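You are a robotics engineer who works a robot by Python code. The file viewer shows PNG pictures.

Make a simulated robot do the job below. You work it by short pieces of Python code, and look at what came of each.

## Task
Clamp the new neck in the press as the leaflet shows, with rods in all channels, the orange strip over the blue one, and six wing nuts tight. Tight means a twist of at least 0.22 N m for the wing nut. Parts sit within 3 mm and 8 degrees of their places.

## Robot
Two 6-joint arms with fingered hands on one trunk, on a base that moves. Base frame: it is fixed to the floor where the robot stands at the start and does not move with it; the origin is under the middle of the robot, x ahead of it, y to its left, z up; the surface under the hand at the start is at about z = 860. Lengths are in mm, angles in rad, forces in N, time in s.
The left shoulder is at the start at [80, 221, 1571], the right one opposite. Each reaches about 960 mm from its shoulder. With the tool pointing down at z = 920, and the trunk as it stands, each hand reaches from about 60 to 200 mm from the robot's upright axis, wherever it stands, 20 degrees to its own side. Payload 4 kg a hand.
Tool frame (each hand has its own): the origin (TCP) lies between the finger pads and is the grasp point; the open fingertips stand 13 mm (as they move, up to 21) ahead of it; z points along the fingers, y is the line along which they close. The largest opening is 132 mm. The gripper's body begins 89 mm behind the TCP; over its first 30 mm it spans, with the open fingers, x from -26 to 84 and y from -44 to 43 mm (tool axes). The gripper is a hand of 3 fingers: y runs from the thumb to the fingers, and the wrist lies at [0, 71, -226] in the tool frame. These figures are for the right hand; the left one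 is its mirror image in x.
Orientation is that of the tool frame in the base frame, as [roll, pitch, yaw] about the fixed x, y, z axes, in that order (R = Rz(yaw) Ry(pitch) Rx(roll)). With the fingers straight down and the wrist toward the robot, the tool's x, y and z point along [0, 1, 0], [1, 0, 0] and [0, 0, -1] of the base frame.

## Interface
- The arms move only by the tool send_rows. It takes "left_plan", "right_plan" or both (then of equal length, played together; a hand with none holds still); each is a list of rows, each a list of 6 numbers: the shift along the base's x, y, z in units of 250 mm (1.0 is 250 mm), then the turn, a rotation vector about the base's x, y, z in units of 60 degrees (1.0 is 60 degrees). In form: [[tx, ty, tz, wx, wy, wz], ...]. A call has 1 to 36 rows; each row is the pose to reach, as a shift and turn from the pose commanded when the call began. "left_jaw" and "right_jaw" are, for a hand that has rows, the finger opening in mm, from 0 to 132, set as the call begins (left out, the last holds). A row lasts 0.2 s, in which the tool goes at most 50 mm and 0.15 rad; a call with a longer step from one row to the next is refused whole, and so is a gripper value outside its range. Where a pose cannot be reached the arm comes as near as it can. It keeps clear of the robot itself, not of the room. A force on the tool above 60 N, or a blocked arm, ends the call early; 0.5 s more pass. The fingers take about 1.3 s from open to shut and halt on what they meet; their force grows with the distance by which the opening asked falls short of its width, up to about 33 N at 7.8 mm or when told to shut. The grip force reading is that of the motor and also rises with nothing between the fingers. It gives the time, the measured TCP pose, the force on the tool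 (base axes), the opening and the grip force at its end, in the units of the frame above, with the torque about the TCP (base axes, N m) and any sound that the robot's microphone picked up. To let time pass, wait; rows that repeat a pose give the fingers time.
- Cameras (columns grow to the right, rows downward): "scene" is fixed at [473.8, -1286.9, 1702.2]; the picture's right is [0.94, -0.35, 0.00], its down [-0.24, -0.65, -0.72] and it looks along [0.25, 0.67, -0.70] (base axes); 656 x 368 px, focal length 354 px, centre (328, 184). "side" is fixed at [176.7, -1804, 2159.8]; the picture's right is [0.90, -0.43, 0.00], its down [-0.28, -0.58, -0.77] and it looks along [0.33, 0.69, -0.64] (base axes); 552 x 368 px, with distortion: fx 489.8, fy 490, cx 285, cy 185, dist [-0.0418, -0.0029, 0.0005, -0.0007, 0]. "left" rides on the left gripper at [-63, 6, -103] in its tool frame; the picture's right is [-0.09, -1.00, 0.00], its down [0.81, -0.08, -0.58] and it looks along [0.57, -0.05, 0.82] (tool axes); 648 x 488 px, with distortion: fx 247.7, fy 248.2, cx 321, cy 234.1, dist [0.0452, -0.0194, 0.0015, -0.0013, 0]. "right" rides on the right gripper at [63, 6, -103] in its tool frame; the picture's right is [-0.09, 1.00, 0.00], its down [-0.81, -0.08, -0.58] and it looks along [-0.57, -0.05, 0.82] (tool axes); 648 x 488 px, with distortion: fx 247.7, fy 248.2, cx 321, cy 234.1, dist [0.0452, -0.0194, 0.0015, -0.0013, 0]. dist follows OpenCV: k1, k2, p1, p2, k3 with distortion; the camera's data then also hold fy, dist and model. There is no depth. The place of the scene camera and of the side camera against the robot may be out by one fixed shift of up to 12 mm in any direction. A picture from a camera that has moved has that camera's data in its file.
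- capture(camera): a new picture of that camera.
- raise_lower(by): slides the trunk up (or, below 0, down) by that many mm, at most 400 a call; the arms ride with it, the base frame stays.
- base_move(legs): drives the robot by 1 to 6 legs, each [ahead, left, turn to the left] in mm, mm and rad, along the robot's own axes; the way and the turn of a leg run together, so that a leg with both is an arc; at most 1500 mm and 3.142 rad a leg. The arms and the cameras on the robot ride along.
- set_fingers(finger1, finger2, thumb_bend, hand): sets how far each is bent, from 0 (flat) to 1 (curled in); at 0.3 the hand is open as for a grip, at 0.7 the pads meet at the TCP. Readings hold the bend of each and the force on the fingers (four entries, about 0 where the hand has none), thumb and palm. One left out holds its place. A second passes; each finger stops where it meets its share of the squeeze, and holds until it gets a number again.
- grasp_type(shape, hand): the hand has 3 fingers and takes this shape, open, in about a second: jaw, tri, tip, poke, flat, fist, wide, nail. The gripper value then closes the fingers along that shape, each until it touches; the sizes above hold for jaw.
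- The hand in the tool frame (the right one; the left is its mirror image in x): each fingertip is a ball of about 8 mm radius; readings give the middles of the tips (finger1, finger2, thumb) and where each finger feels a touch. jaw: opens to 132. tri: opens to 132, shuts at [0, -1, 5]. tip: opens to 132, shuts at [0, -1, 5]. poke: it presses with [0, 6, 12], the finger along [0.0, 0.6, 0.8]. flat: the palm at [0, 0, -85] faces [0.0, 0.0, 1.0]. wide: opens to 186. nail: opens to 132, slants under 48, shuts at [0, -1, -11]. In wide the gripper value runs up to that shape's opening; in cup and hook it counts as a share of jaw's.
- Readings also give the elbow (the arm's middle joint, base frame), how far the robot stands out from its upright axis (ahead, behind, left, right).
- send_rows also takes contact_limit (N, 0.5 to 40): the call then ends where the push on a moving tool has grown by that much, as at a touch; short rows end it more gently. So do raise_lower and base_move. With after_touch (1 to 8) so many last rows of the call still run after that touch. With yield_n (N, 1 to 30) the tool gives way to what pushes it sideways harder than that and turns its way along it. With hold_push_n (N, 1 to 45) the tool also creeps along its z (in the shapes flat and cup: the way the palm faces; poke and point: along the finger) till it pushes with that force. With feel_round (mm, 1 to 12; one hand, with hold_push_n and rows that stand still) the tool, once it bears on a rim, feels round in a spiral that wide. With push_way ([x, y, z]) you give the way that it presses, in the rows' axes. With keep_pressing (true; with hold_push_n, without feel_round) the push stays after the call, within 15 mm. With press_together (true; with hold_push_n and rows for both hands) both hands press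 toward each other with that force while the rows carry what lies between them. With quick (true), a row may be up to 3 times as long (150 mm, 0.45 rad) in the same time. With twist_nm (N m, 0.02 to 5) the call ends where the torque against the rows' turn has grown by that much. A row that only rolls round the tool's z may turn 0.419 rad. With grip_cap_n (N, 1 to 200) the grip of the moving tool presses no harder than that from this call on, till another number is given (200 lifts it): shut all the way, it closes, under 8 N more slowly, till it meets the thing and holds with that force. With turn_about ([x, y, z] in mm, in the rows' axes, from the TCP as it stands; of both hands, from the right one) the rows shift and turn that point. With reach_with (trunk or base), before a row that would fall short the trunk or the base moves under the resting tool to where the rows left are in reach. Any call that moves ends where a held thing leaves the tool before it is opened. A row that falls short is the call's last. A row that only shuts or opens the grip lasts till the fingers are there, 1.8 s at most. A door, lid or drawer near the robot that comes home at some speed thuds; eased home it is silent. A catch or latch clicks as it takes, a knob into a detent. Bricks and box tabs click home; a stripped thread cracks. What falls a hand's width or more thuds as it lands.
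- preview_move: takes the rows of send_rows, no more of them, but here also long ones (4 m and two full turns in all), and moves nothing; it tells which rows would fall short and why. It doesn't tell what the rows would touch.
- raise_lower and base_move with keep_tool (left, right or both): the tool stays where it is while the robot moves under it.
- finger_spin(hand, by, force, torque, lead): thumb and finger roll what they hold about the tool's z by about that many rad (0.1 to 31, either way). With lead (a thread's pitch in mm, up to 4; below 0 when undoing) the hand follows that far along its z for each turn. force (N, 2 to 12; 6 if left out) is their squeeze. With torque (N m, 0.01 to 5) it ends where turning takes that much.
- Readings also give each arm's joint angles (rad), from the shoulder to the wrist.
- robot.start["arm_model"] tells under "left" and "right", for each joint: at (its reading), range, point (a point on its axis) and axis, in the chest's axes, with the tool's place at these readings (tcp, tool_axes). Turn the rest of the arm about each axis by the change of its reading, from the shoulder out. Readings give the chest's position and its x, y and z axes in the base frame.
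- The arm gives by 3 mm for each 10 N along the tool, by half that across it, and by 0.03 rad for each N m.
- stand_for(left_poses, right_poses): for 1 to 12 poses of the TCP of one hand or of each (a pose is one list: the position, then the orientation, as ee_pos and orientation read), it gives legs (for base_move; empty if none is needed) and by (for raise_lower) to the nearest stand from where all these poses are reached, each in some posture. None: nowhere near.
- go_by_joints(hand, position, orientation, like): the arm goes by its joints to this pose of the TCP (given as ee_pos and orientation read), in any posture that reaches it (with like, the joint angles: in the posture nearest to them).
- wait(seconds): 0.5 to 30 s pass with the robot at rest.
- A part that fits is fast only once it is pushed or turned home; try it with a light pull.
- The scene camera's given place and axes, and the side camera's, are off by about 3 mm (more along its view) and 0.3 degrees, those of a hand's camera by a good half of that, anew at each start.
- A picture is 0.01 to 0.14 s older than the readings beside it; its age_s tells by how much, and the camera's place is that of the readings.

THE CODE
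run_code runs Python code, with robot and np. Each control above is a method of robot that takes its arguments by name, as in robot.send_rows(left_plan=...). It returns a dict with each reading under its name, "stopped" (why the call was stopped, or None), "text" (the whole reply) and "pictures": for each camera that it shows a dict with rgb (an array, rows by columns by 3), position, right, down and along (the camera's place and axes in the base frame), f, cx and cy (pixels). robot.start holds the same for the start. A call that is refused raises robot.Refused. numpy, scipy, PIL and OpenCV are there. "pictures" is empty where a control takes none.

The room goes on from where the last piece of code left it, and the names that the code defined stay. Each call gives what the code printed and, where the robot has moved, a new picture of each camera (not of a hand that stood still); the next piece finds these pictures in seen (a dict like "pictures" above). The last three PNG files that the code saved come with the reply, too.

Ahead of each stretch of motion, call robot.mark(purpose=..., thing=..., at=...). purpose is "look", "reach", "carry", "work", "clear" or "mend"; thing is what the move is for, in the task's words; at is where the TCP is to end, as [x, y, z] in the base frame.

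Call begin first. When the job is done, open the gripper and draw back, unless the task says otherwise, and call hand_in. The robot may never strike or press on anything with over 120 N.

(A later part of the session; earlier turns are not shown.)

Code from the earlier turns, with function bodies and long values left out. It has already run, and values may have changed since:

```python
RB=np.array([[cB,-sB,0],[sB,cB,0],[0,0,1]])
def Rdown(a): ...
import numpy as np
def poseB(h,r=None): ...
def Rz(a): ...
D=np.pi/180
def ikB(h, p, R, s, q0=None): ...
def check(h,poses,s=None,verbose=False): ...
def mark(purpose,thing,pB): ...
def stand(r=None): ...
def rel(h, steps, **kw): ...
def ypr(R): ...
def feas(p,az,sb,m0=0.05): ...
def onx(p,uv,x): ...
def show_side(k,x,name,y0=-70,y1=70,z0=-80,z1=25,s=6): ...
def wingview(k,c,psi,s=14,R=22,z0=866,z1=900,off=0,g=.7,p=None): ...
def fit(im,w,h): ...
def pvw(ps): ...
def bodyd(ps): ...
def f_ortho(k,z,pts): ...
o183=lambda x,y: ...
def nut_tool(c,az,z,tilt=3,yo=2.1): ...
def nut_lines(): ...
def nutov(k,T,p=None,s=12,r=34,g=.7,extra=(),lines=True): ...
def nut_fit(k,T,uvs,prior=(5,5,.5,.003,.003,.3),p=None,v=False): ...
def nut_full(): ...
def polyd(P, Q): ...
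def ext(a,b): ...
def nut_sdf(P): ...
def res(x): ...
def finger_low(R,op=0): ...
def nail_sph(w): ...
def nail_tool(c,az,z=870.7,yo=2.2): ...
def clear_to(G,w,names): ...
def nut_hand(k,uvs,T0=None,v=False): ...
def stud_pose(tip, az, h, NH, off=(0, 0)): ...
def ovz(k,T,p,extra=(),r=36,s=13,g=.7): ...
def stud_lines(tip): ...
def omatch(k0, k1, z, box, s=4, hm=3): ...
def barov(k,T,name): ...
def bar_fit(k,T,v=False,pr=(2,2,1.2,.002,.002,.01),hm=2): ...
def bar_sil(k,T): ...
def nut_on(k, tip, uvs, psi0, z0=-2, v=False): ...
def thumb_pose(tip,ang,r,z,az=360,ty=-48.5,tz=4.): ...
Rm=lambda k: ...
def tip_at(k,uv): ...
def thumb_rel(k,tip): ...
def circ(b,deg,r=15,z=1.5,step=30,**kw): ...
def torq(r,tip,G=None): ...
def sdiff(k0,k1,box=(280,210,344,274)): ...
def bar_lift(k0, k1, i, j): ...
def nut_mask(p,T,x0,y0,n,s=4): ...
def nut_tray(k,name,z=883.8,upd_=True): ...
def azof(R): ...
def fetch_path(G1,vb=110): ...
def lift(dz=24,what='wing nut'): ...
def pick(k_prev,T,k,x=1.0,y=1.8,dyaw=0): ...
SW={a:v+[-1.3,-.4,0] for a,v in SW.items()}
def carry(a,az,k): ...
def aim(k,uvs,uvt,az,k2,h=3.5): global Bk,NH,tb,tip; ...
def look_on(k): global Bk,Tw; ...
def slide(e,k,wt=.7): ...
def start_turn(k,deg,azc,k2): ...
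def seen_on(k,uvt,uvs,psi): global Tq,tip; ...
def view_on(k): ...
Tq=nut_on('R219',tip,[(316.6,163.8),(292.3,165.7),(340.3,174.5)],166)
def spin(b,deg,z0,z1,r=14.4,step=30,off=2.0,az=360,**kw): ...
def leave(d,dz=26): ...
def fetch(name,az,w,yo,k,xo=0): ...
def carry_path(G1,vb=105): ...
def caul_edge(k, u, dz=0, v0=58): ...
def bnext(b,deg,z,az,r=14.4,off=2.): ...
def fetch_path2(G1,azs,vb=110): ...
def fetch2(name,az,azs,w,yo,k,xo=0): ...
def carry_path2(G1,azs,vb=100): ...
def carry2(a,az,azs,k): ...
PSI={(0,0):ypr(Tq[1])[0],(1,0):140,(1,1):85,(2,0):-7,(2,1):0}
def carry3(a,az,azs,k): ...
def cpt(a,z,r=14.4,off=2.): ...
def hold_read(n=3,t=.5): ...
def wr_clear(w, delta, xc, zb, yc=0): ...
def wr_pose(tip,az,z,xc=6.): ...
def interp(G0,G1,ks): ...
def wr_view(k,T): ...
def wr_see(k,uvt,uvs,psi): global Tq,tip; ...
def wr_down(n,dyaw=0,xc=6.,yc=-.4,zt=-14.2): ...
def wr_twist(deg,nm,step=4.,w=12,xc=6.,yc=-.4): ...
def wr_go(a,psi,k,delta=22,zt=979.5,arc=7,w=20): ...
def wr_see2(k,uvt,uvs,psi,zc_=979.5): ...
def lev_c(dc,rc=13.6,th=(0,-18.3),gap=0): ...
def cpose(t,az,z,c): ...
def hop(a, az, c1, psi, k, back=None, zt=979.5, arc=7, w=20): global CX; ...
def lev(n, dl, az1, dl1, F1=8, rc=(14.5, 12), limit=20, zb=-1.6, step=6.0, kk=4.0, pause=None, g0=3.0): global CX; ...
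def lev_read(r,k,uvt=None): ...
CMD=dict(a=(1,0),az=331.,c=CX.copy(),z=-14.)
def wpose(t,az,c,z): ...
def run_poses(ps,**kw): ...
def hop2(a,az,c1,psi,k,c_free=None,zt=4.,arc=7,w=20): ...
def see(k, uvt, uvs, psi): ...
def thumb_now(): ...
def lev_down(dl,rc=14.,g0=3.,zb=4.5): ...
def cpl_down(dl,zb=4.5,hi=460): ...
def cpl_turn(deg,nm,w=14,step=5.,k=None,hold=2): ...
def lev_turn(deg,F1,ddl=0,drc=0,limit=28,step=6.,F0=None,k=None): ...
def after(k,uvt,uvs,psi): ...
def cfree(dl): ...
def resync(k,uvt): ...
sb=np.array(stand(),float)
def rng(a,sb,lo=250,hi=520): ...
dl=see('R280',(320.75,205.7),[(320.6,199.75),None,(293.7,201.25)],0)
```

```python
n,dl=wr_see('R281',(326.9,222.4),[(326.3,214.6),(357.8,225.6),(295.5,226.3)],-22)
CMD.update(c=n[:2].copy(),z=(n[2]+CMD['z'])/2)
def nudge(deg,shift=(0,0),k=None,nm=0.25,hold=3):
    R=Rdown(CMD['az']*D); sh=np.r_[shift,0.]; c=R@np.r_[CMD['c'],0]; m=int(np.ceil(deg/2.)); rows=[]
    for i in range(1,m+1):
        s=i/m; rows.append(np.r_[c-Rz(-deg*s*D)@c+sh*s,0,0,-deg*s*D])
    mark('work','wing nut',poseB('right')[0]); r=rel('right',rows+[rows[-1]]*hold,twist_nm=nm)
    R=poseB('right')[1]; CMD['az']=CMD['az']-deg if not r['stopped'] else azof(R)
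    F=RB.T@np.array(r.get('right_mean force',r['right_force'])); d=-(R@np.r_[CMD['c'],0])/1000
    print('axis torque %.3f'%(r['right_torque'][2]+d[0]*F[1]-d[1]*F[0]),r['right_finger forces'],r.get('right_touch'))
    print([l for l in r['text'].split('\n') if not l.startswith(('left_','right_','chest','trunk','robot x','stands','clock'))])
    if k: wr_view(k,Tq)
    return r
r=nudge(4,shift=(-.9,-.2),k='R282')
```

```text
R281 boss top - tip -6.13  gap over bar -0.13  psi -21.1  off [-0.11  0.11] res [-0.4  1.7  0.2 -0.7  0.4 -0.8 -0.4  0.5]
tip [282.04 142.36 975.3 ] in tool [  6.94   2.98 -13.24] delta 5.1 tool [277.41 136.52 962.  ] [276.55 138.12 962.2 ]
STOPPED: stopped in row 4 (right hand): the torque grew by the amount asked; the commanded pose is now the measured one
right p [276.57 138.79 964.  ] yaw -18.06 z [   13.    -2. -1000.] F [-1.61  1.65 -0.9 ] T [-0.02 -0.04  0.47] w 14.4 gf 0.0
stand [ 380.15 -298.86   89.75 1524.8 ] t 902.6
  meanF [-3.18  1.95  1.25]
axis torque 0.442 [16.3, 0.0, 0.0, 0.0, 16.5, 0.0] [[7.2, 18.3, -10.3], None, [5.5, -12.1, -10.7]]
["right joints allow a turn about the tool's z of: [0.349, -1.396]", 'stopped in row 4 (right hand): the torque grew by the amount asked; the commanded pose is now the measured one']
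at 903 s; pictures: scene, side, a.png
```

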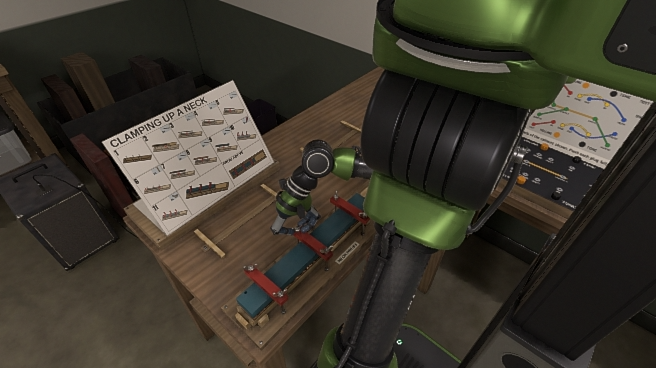

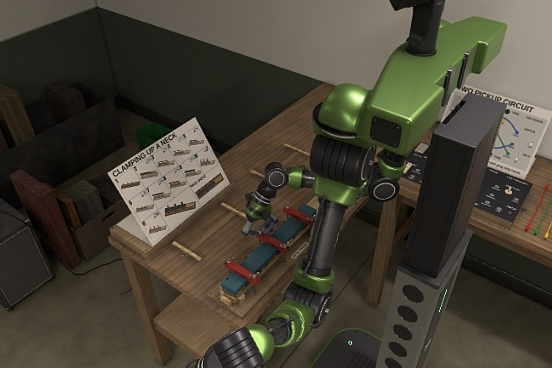

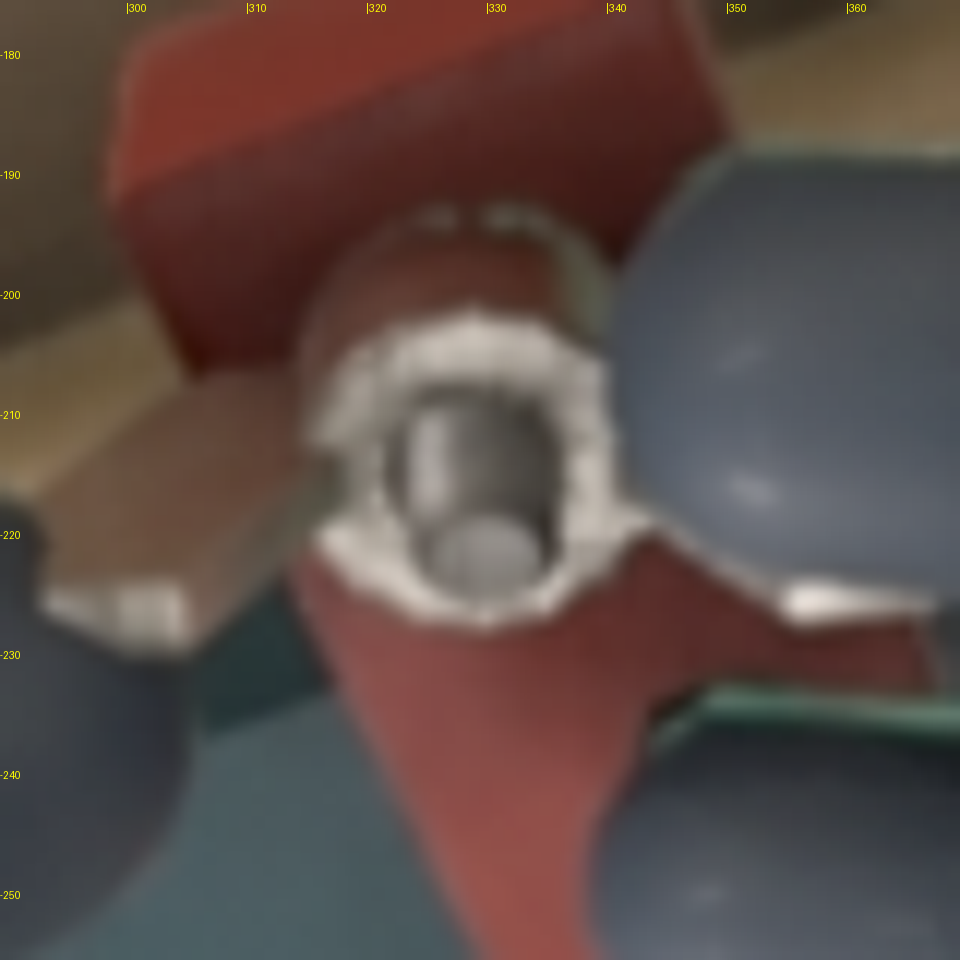

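```python
F,Tz=hold_read(2,1.0)
wr_view('R283',Tq)
```

```text
[-1.15  1.69 -0.59] [-0.04 -0.06  0.51] [17.7, 0.0, 0.0, 0.0, 18.0, 0.0] [0.5, -15.5, -11.9] [[6.9, 16.9, -9.9], None, [4.9, -12.4, -11.4]]
[-0.17  1.6  -1.08] [-0.01 -0.05  0.51] [18.4, 0.0, 0.1, 0.0, 19.2, 0.0] [0.5, -15.5, -11.9] [[7.4, 17.2, -10.3], None, [4.9, -13.6, -10.6]]
at 905 s; pictures: scene, side, a.png
```

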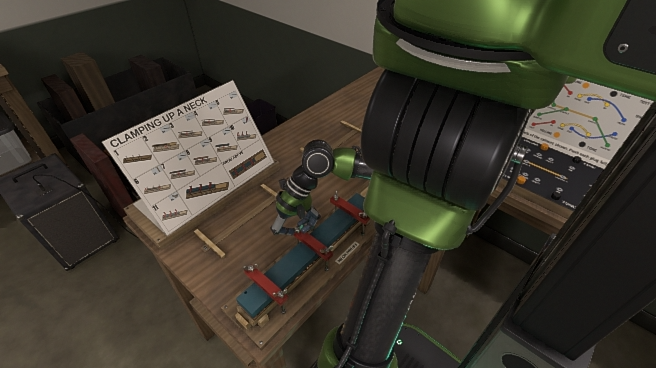

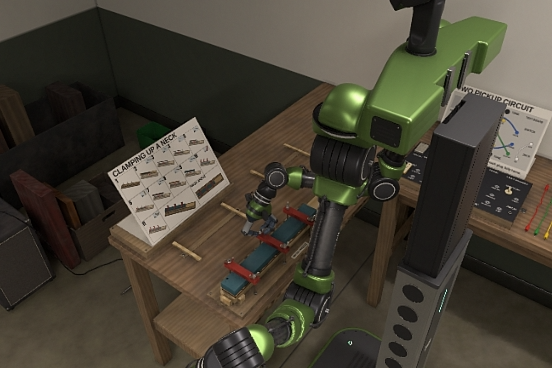

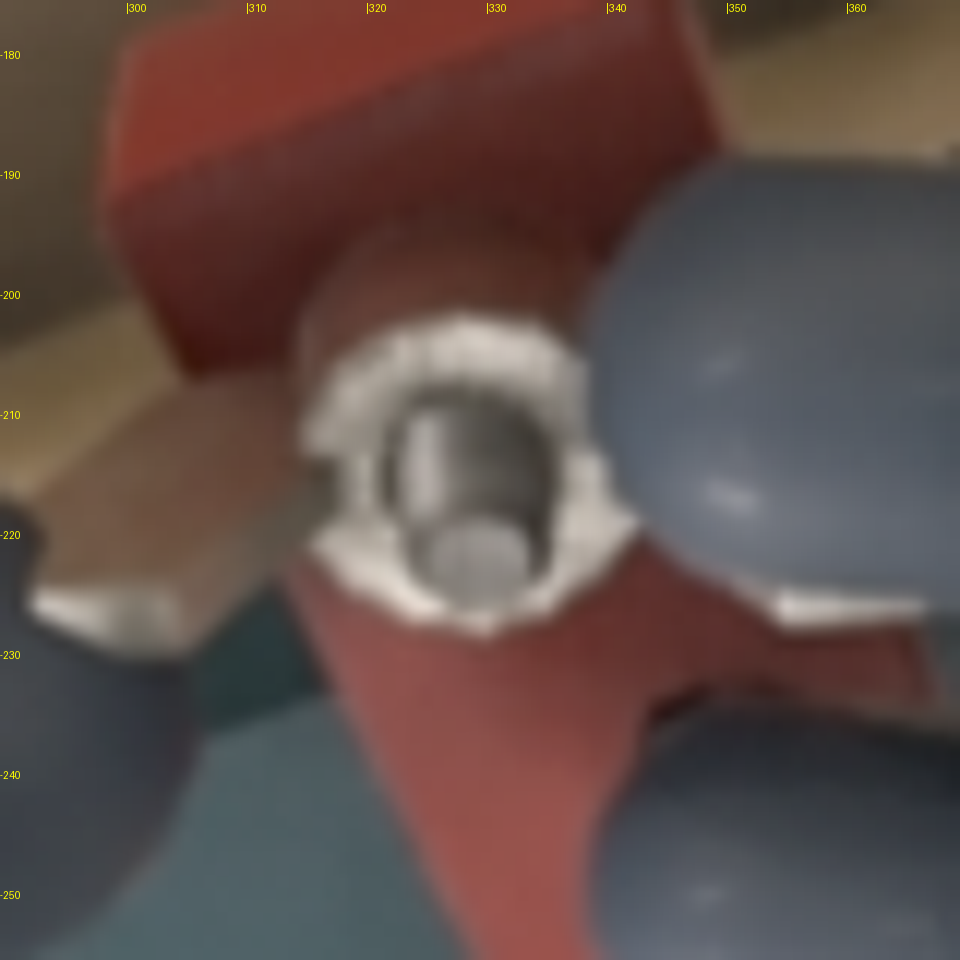

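```python
n,dl=wr_see('R283',(329.3,222.3),[(328.6,214.6),None,(298.3,226.9)],-21); PSI[(1,1)]=ypr(Tq[1])[0]
for w in (22,20,14,10):
    print(w,[(dl_,[float(x) for x in wr_clear(w,dl_,-6,4.5,-.3)]) for dl_ in (45,50,55,60,65,70)])
```

```text
R283 boss top - tip -6.43  gap over bar -0.43  psi -20.0  off [-0.11  0.14] res [-0.5  0.3  0.8 -0.1 -0.4  0.5]
tip [281.   141.82 975.3 ] in tool [  6.3    4.01 -12.31] delta 2.1 tool [275.37 137.02 962.95] [276.75 138.7  963.8 ]
22 [(45, [11.9, -0.1, -0.1]), (50, [11.9, 1.3, 1.3]), (55, [11.9, 2.7, 2.7]), (60, [11.9, 4.1, 4.1]), (65, [11.9, 5.3, 5.3]), (70, [11.9, 5.9, 6.4])]
20 [(45, [11.2, -0.9, -0.9]), (50, [11.2, 0.5, 0.5]), (55, [11.2, 1.9, 1.9]), (60, [11.2, 3.2, 3.2]), (65, [11.2, 4.4, 4.4]), (70, [11.2, 5.0, 5.5])]
14 [(45, [9.3, -3.0, -3.0]), (50, [9.3, -1.8, -1.8]), (55, [9.3, -0.6, -0.6]), (60, [9.3, 0.6, 0.6]), (65, [9.3, 1.7, 1.7]), (70, [9.3, 2.3, 2.6])]
10 [(45, [8.1, -4.5, -4.5]), (50, [8.1, -3.3, -3.3]), (55, [8.1, -2.2, -2.2]), (60, [8.1, -1.1, -1.1]), (65, [8.1, -0.2, -0.2]), (70, [8.1, 0.6, 0.8])]
at 905 s; pictures: none, as the robot has not moved
```

```python
def hop3(a,az,c1,psi,k,unw=15,zt=4.,arc=7,w=20,cs=None):
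    t0=SW[CMD['a']]; t=SW[a]; az0,c0,z0=CMD['az'],CMD['c'],CMD['z']; cs=c0 if cs is None else np.array(cs,float)
    up=[wpose(t0,az0+da,c0+(cs-c0)*s,z) for da,z,s in ((unw*.53,z0,.5),(unw,z0+1,1),(unw+3,z0+9,1),(unw+6,zt+1,1))]; az1=az0+unw+6
    L=np.hypot(*(t-t0)[:2]); n=int(max(np.ceil(abs(az-az1)/8.3),np.ceil(L/28),2)); ps=list(up)
    for i in range(1,n+1):
        s=i/n; e=s*s*(3-2*s); ps.append(wpose(t0+(t-t0)*e,az1+(az-az1)*s,cs+(c1-cs)*e,zt+1-s+(arc if L>20 else 1)*max(np.sin(np.pi*s),0)**.6))
    tx=pvw(ps); ww=check('right',ps); assert 'every row' in tx,tx
    mark('reach','wing nut',ps[-1][0]); r=run_poses(ps,**({} if w is None else dict(right_jaw=w))); print(r['stopped'],r['right_fingertips'])
    CMD.update(a=a,az=az,c=np.array(c1,float),z=zt); wr_view(k,(t-[0,0,6.3],Rz(psi*D)))
CMD.update(c=np.array([6.3,3.6]),az=341.5,z=-12.6)
hop3((0,1),382,np.array([-6,-.5]),PSI[(0,1)],'R284',cs=(6.3,1.5))
```

```text
right 10 rows: joint margin 0.56, stretch left 64, leaflet gap 255, arm lowest z 1088, max dq 0.14
right p [117.02 148.26 980.  ] yaw 21.47 z [   11.     4. -1000.] F [ 0.74  0.74 -0.3 ] T [-0.01 -0.03  0.  ] w 20.2 gf 0.0
stand [ 379.57 -298.89   89.75 1524.8 ] t 907.2
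None [[12.2, 18.1, -10.7], [-12.0, 17.8, -11.1], [0.1, -18.3, -11.8]]
at 907 s; pictures: scene, right, side, a.png
```

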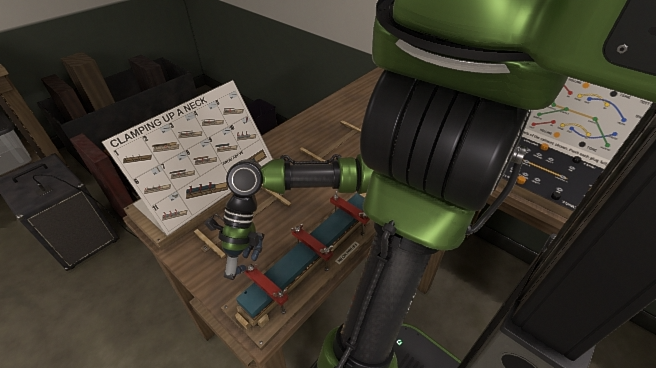

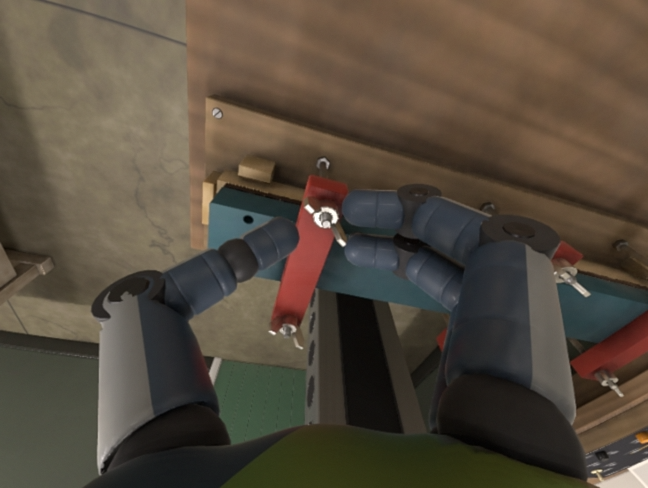

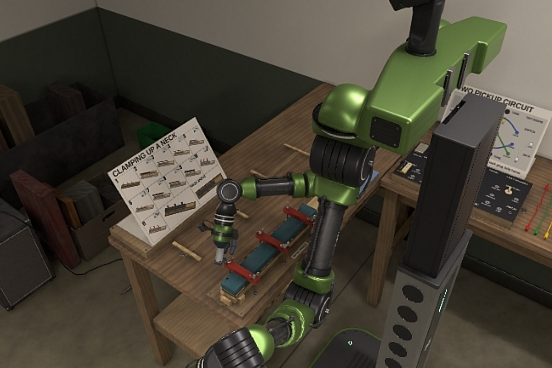

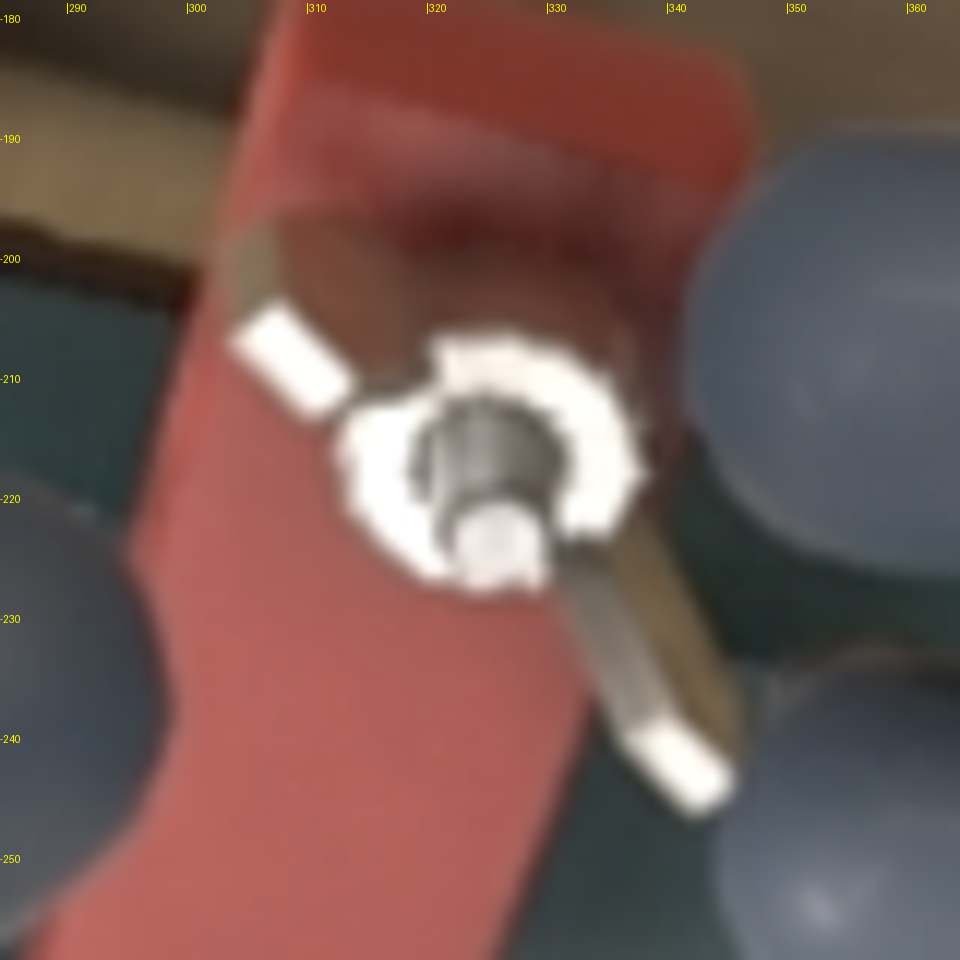

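```python
def pad_down(dl,zb=4.5,d0=58,hi=460):
    t=SW[CMD['a']]; c0,z0,az0=CMD['c'],CMD['z'],CMD['az']; c1=np.array([-6.,-.3]); z1=-11.6+CMD['bt']+zb; az1=min(hi,az0+np.clip(d0-dl,-8,8))
    ps=[wpose(t,az0+(az1-az0)*s,c0+(c1-c0)*s,z0+(z1-z0)*k) for s,k in ((.9,.18),(1,.45),(1,.78),(1,1))]
    mark('reach','wing nut',ps[-1][0]); r=run_poses(ps,contact_limit=5); assert not r['stopped']
    CMD.update(c=c1,z=z1,az=az1)
dl=see('R284',(325.8,223.6),[(325.2,216.9),(308.8,208.3),(341.2,242.1)],144); print(dl)
pad_down(dl)
r=cpl_turn(CMD['az']-333.5,0.30,w=13,step=3.5,k='R285')
```

```text
R284 boss top - tip -6.48  gap over bar -0.48  psi 145.2  off [-0.12  0.08] res [ 0.3  0.4  0.4  0.5 -0.5 -0.7 -0.5  0.3]
tip [121.47 140.91 975.3 ] in tool [-5.17  1.77  4.72] delta 56.4 tool [117.88 145.04 980.  ] [117.02 148.26 980.  ]
expected [-6.  -0.5] 4.0 use [-5.01  1.78  4.47] az 382 381.47251889386854
56.5460526815333
right p [121.17 149.44 962.2 ] yaw 23.13 z [   11.     7. -1000.] F [ 0.17 -0.32  0.  ] T [-0.02  0.05  0.02] w 20.2 gf 0.0
stand [ 380.57 -298.29   89.75 1523.8 ] t 908.7
right p [125.57 148.34 961.3 ] yaw -26.26 z [   14.     4. -1000.] F [-3.23 -2.02  1.1 ] T [ 0.04 -0.02  0.07] w 13.8 gf 5.1
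stand [ 378.88 -299.32   89.76 1523.6 ] t 913.1
  meanF [-3.81 -1.55  0.94]
turned 49.4  axis torque 0.085 [0.0, 1.9, 0.0, 0.0, 5.7, 0.0] [[12.2, 12.1, -11.4], [-12.5, 13.9, -12.2], [0.8, -16.2, -13.4]] [None, [-15.3, 8.3, -8.1], [4.3, -9.5, -12.3]]
["right joints allow a turn about the tool's z of: [0.0, -1.745]"]
at 913 s; pictures: scene, right, side, a.png
```

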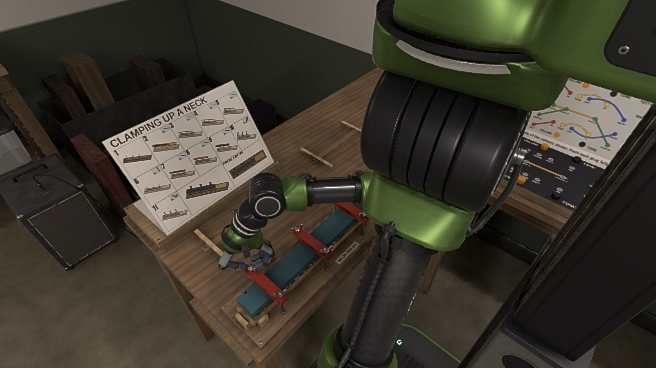

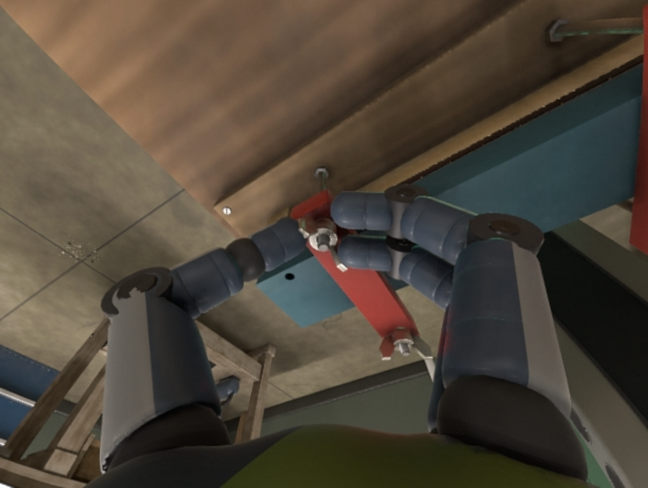

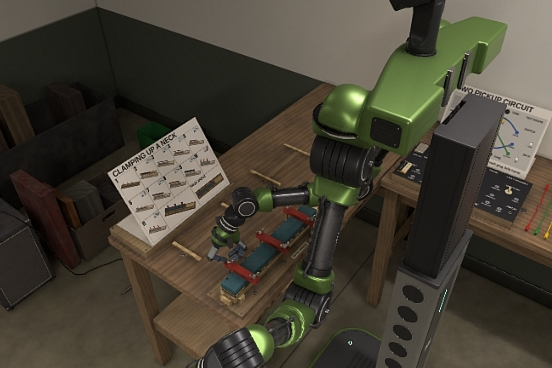

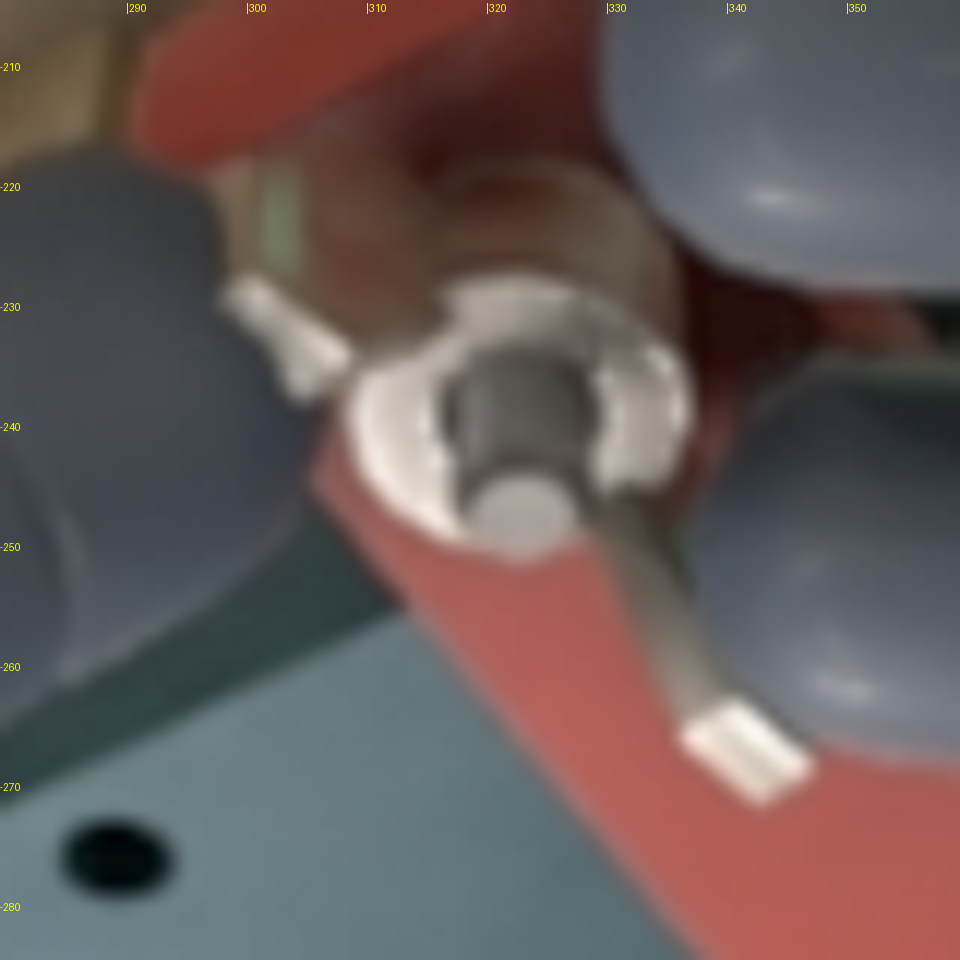

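```python
n,dl=wr_see('R285',(322.8,247.4),[(322.6,239.2),(303.3,232.6),(341.6,267)],99); PSI[(0,1)]=ypr(Tq[1])[0]
CMD.update(c=(n[:2]+CMD['c'])/2)
hop3((0,0),442,lev_c(113,14.5,gap=9)[0],PSI[(0,0)],'R286',unw=7)
```

```text
R285 boss top - tip -6.57  gap over bar -0.57  psi 99.4  off [ 0.1  -0.14] res [ 1.1 -0.1 -0.9 -0.3 -0.4  0.3  0.4 -0.6]
tip [123.11 141.64 975.3 ] in tool [ -5.6    0.02 -14.62] delta 54.3 tool [125.76 146.72 960.73] [125.57 148.34 961.3 ]
right 16 rows: joint margin 0.14, stretch left 47, leaflet gap 259, arm lowest z 1128, max dq 0.16
right p [105.63  50.27 977.6 ] yaw 81.87 z [   -6.     7. -1000.] F [ 0.45 -0.01  0.3 ] T [-0.01  0.02  0.02] w 19.7 gf 0.1
stand [ 379.03 -298.83   89.75 1523.6 ] t 917.3
None [[12.6, 16.7, -11.3], [-11.8, 18.3, -11.0], [0.6, -19.0, -11.9]]
at 917 s; pictures: scene, right, side, a.png
```

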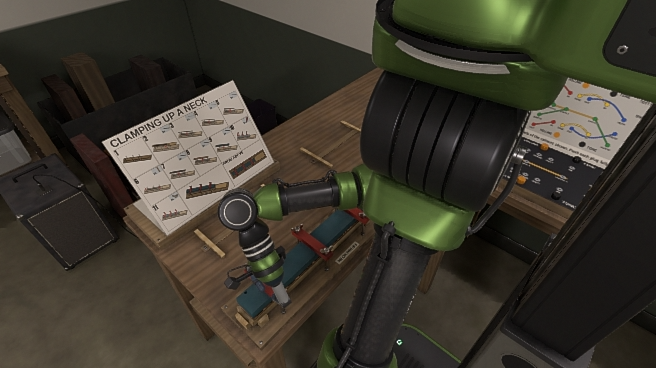

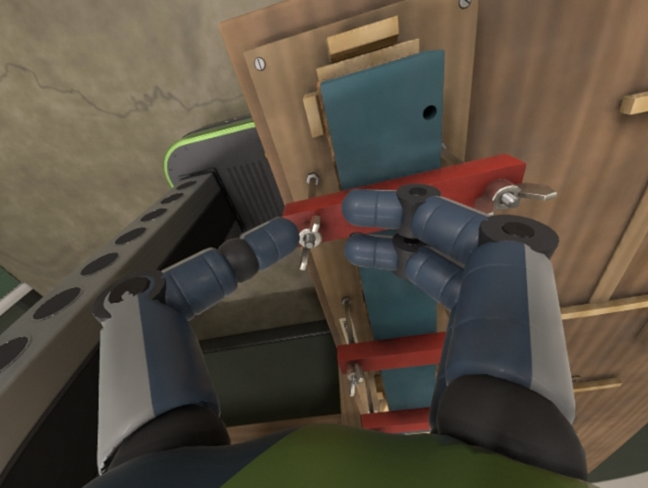

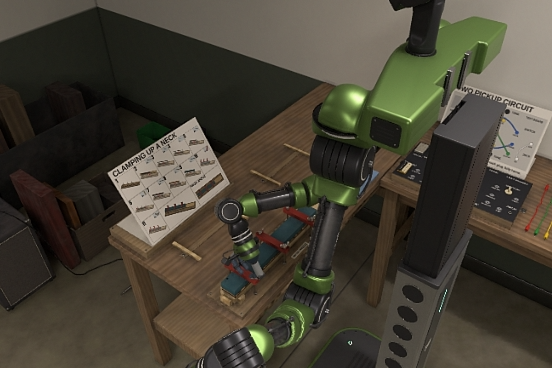

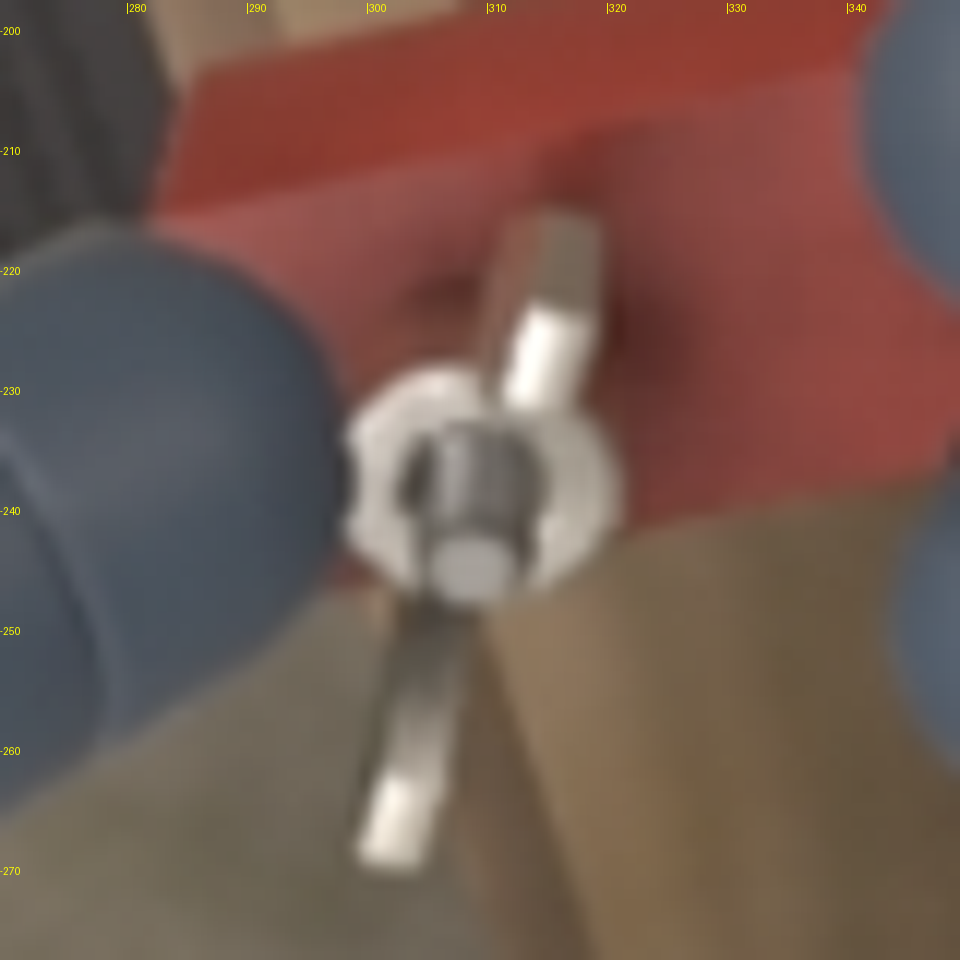

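```python
dl=see('R286',(308.5,244.8),[(308.8,237.75),(314.9,227.1),(302.7,265.9)],149); print(dl)
lev_down(dl,rc=14.3)
r=lev_turn(CMD['az']-343,10,ddl=5,drc=-.4,F0=7,k='R287',limit=18)
```

```text
R286 boss top - tip -6.19  gap over bar -0.19  psi 150.8  off [-0.23  0.11] res [ 0.5  0.6 -0.8  2.3  0.2 -2.5 -0.9  0.4]
tip [123.23  35.68 975.3 ] in tool [-18.04  -8.97   4.52] delta -68.8 tool [106.63  47.02 980.  ] [105.63  50.27 977.6 ]
expected [-20.54  -7.03] 4.0 use [-17.39  -8.85   3.67] az 442 441.8706447667656
111.08683172866864
right p [105.85  53.44 962.5 ] yaw 81.93 z [   -4.     9. -1000.] F [-1.14 -0.64  0.4 ] T [-0.06  0.02  0.04] w 19.7 gf 0.1
stand [ 379.06 -297.94   89.75 1524.6 ] t 918.5
right p [142.76  48.7  963.3 ] yaw -17.15 z [    9.     3. -1000.] F [-6.07  7.32 -2.7 ] T [-0.08 -0.11 -0.09] w 20.1 gf 0.0
stand [ 378.14 -296.89   89.75 1523.9 ] t 922.9
  meanF [-6.61  7.78 -2.9 ]
F in tool [ 5.47 -8.64  2.87] |F| 10.2 axis torque 0.151 [0.0, 0.0, 0.1, 0.1, 9.3, 0.0] [0.5, -20.5, -11.1] [None, None, [-2.4, -13.7, -10.9]] axis guess [-15.42 -19.67   0.  ]
 by touch 0.144 r 14.2
["right joints allow a turn about the tool's z of: [0.0, -1.92]"]
at 923 s; pictures: scene, right, side, a.png
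```

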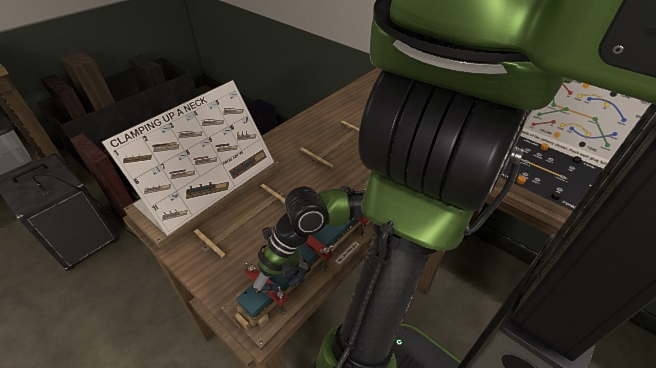

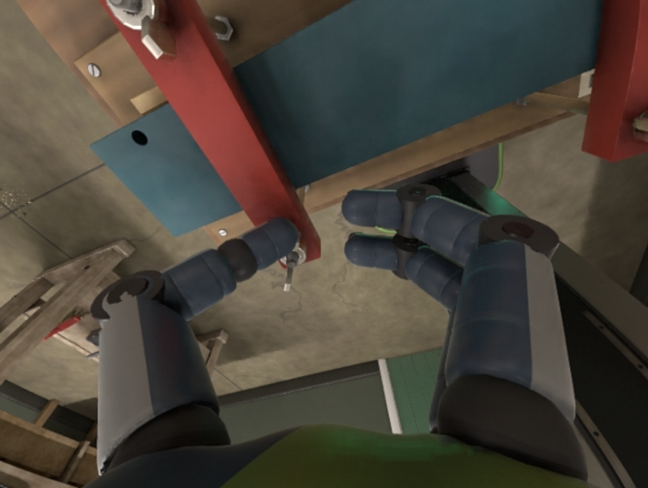

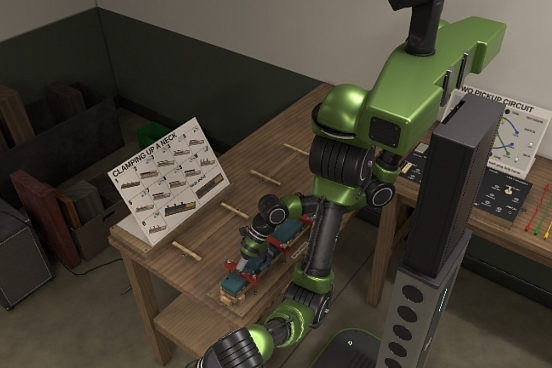

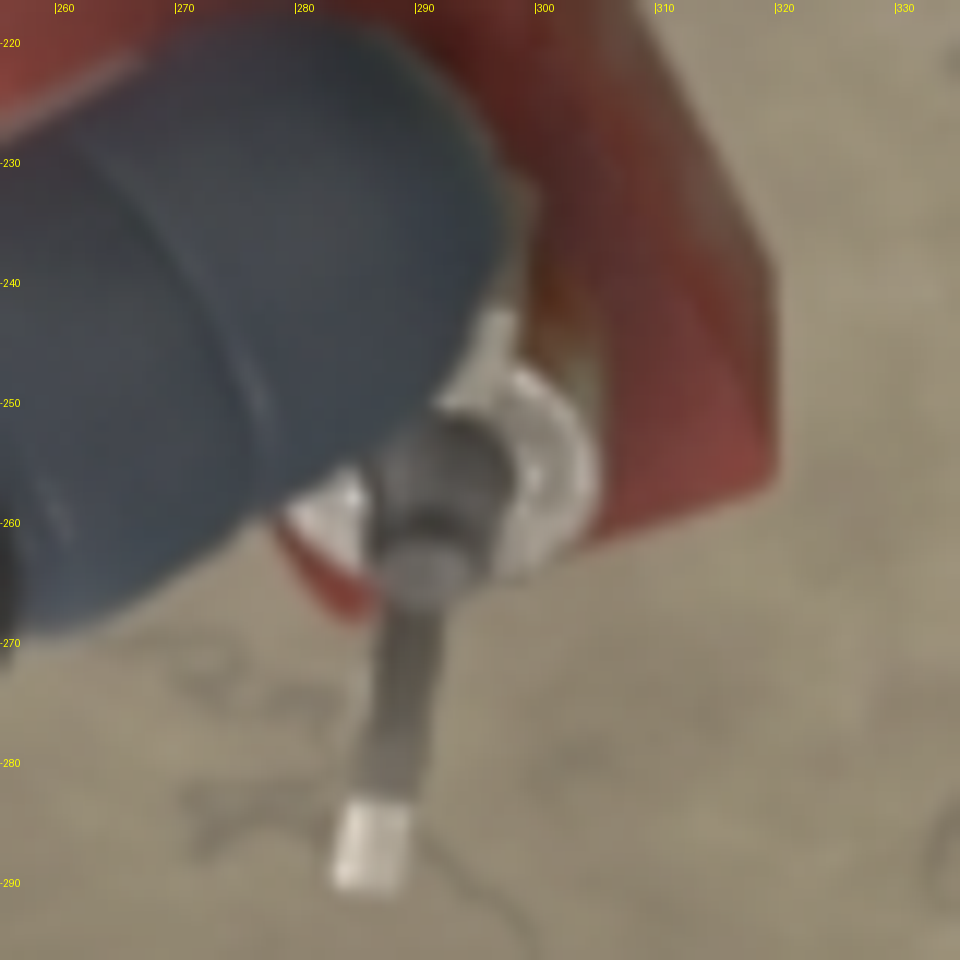

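```python
dl=after('R287',(290.5,264.25),[None,(295.3,246.2),(286.3,286.75)],56); print(dl,PSI)
hop2((0,1),410,lev_c(130.6,14.3,gap=9)[0],PSI[(0,1)],'R288',c_free=cfree(dl),w=None)
```

```text
R287 boss top - tip -6.28  gap over bar -0.28  psi 54.3  off [0.27 0.03] res [-0.5  1.7 -0.  -1.7  1.1  0.1]
tip [120.06  35.55 975.3 ] in tool [-16.96 -17.23 -11.72] delta -71.3 tool [141.6   46.74 963.78] [142.76  48.7  963.3 ]
axis [-15.8 -16.9 -13.1]  torque F/T 0.139  touch 0.133 r 13.8
108.7197235987116 {(0, 0): np.float64(54.26671525171674), (1, 0): np.float64(-27.638992602869283), (1, 1): np.float64(-19.950643902263966), (2, 0): np.float64(-26.62805672505441), (2, 1): np.float64(36.34611324611567), (0, 1): np.float64(99.39523877649094)}
right 10 rows: joint margin 0.21, stretch left 21, leaflet gap 211, arm lowest z 1098, max dq 0.18
right p [111.52 169.79 978.4 ] yaw 50.12 z [    4.     9. -1000.] F [-0.77 -0.38  0.2 ] T [-0.01  0.02  0.01] w 19.5 gf 0.2
stand [ 380.74 -298.39   89.75 1524.3 ] t 925.4
None [[12.6, 16.7, -11.3], [-11.8, 18.3, -11.0], [0.1, -18.7, -12.0]]
at 925 s; pictures: scene, right, side, a.png
```

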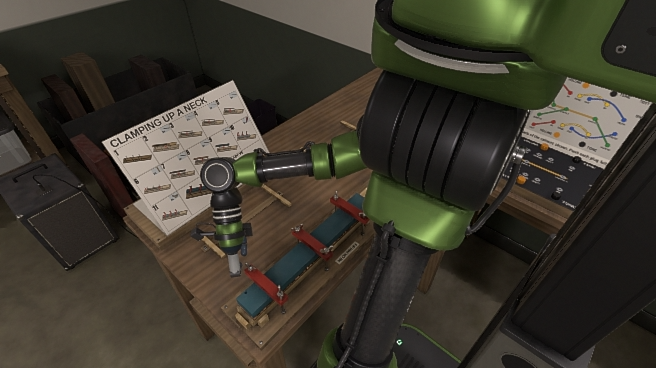

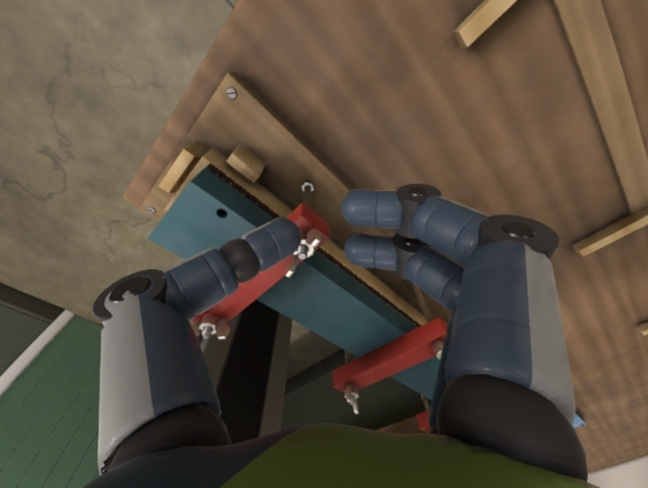

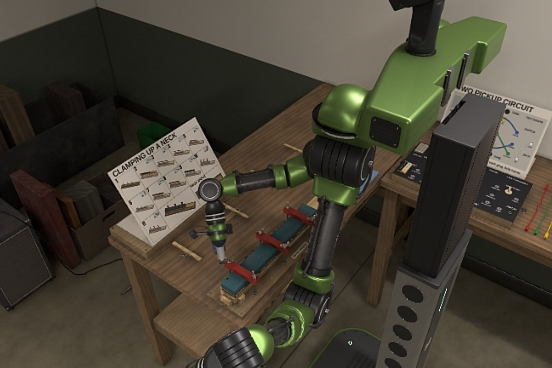

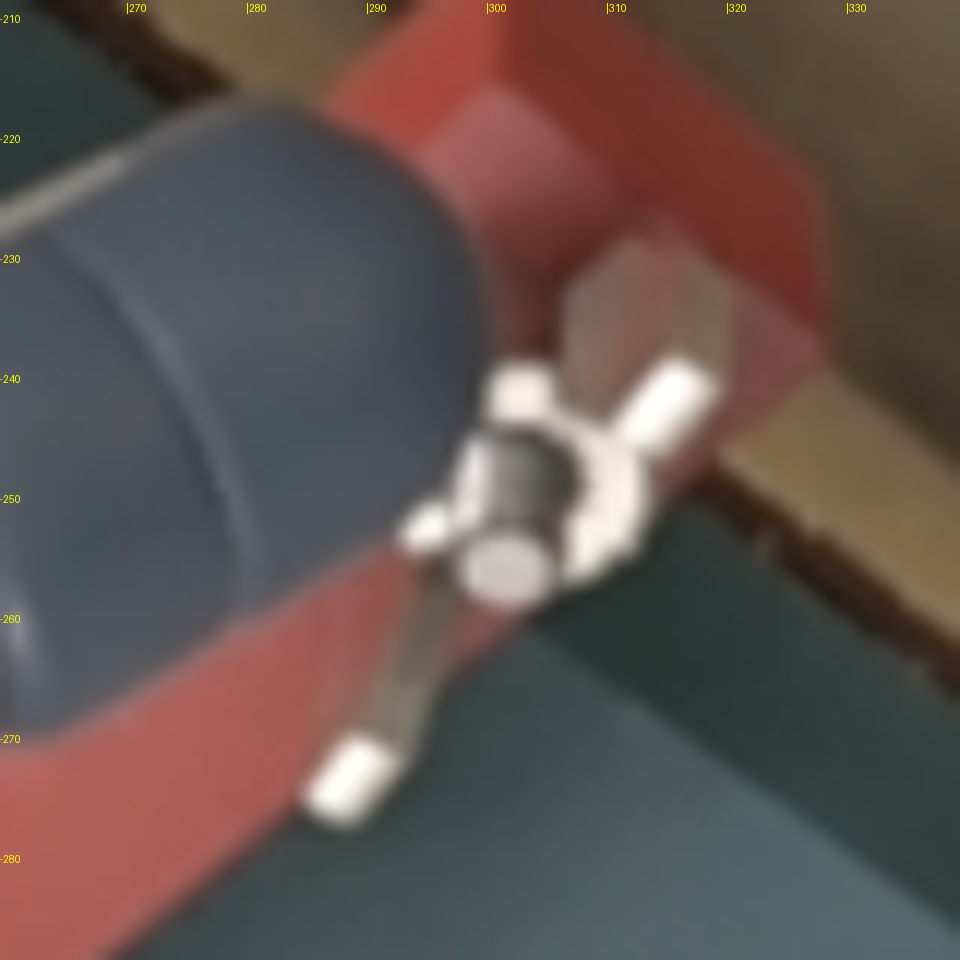

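```python
dl=see('R288',(301.5,255.8),[(302.7,249),(314.75,242.2),(288.7,273.3)],99); print(dl)
lev_down(dl,rc=14.2)
r=lev_turn(72,11,ddl=3,drc=-.3,F0=8,k='R289',limit=18)
```

```text
R288 boss top - tip -6.38  gap over bar -0.38  psi 99.8  off [-0.01  0.12] res [-1.6 -1.2  0.   1.9  1.4 -0.6 -0.1  0.5]
tip [122.92 140.23 975.3 ] in tool [-24.18 -13.65   2.89] delta -49.7 tool [113.13 166.19 978.4 ] [111.52 169.79 978.4 ]
expected [-22.83 -13.64] 4.0 use [-24.6  -13.74   3.4 ] az 410 410.1187597466112
130.27733212753952
right p [118.53 167.63 961.4 ] yaw 50.00 z [    4.    11. -1000.] F [0.45 0.21 0.3 ] T [-0.01 -0.   -0.01] w 19.5 gf 0.0
stand [ 380.97 -298.39   89.75 1524.3 ] t 927.3
STOPPED: stopped in row 9 (right hand): the force on the tool changed by as much as was asked; the commanded pose now lies on the row's line, as far along as the tool got
right p [134.28 162.96 963.9 ] yaw 16.71 z [   11.     7. -1000.] F [-14.65   0.8   -5.4 ] T [ 0.03 -0.23 -0.12] w 20.7 gf 0.0
stand [ 377.06 -297.22   89.75 1524.  ] t 929.7
F in tool [  4.95 -13.87   5.25] |F| 14.7 axis torque 0.176 [0.1, 0.1, 0.0, 0.1, 13.4, 0.1] [-0.6, -21.5, -10.3] [None, None, [-1.4, -15.1, -11.4]] axis guess [-13.43 -22.31   0.  ]
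 by touch 0.201 r 13.9
["right joints allow a turn about the tool's z of: [0.873, -1.047]", "stopped in row 9 (right hand): the force on the tool changed by as much as was asked; the commanded pose now lies on the row's line, as far along as the tool got"]
at 930 s; pictures: scene, right, side, a.png
```

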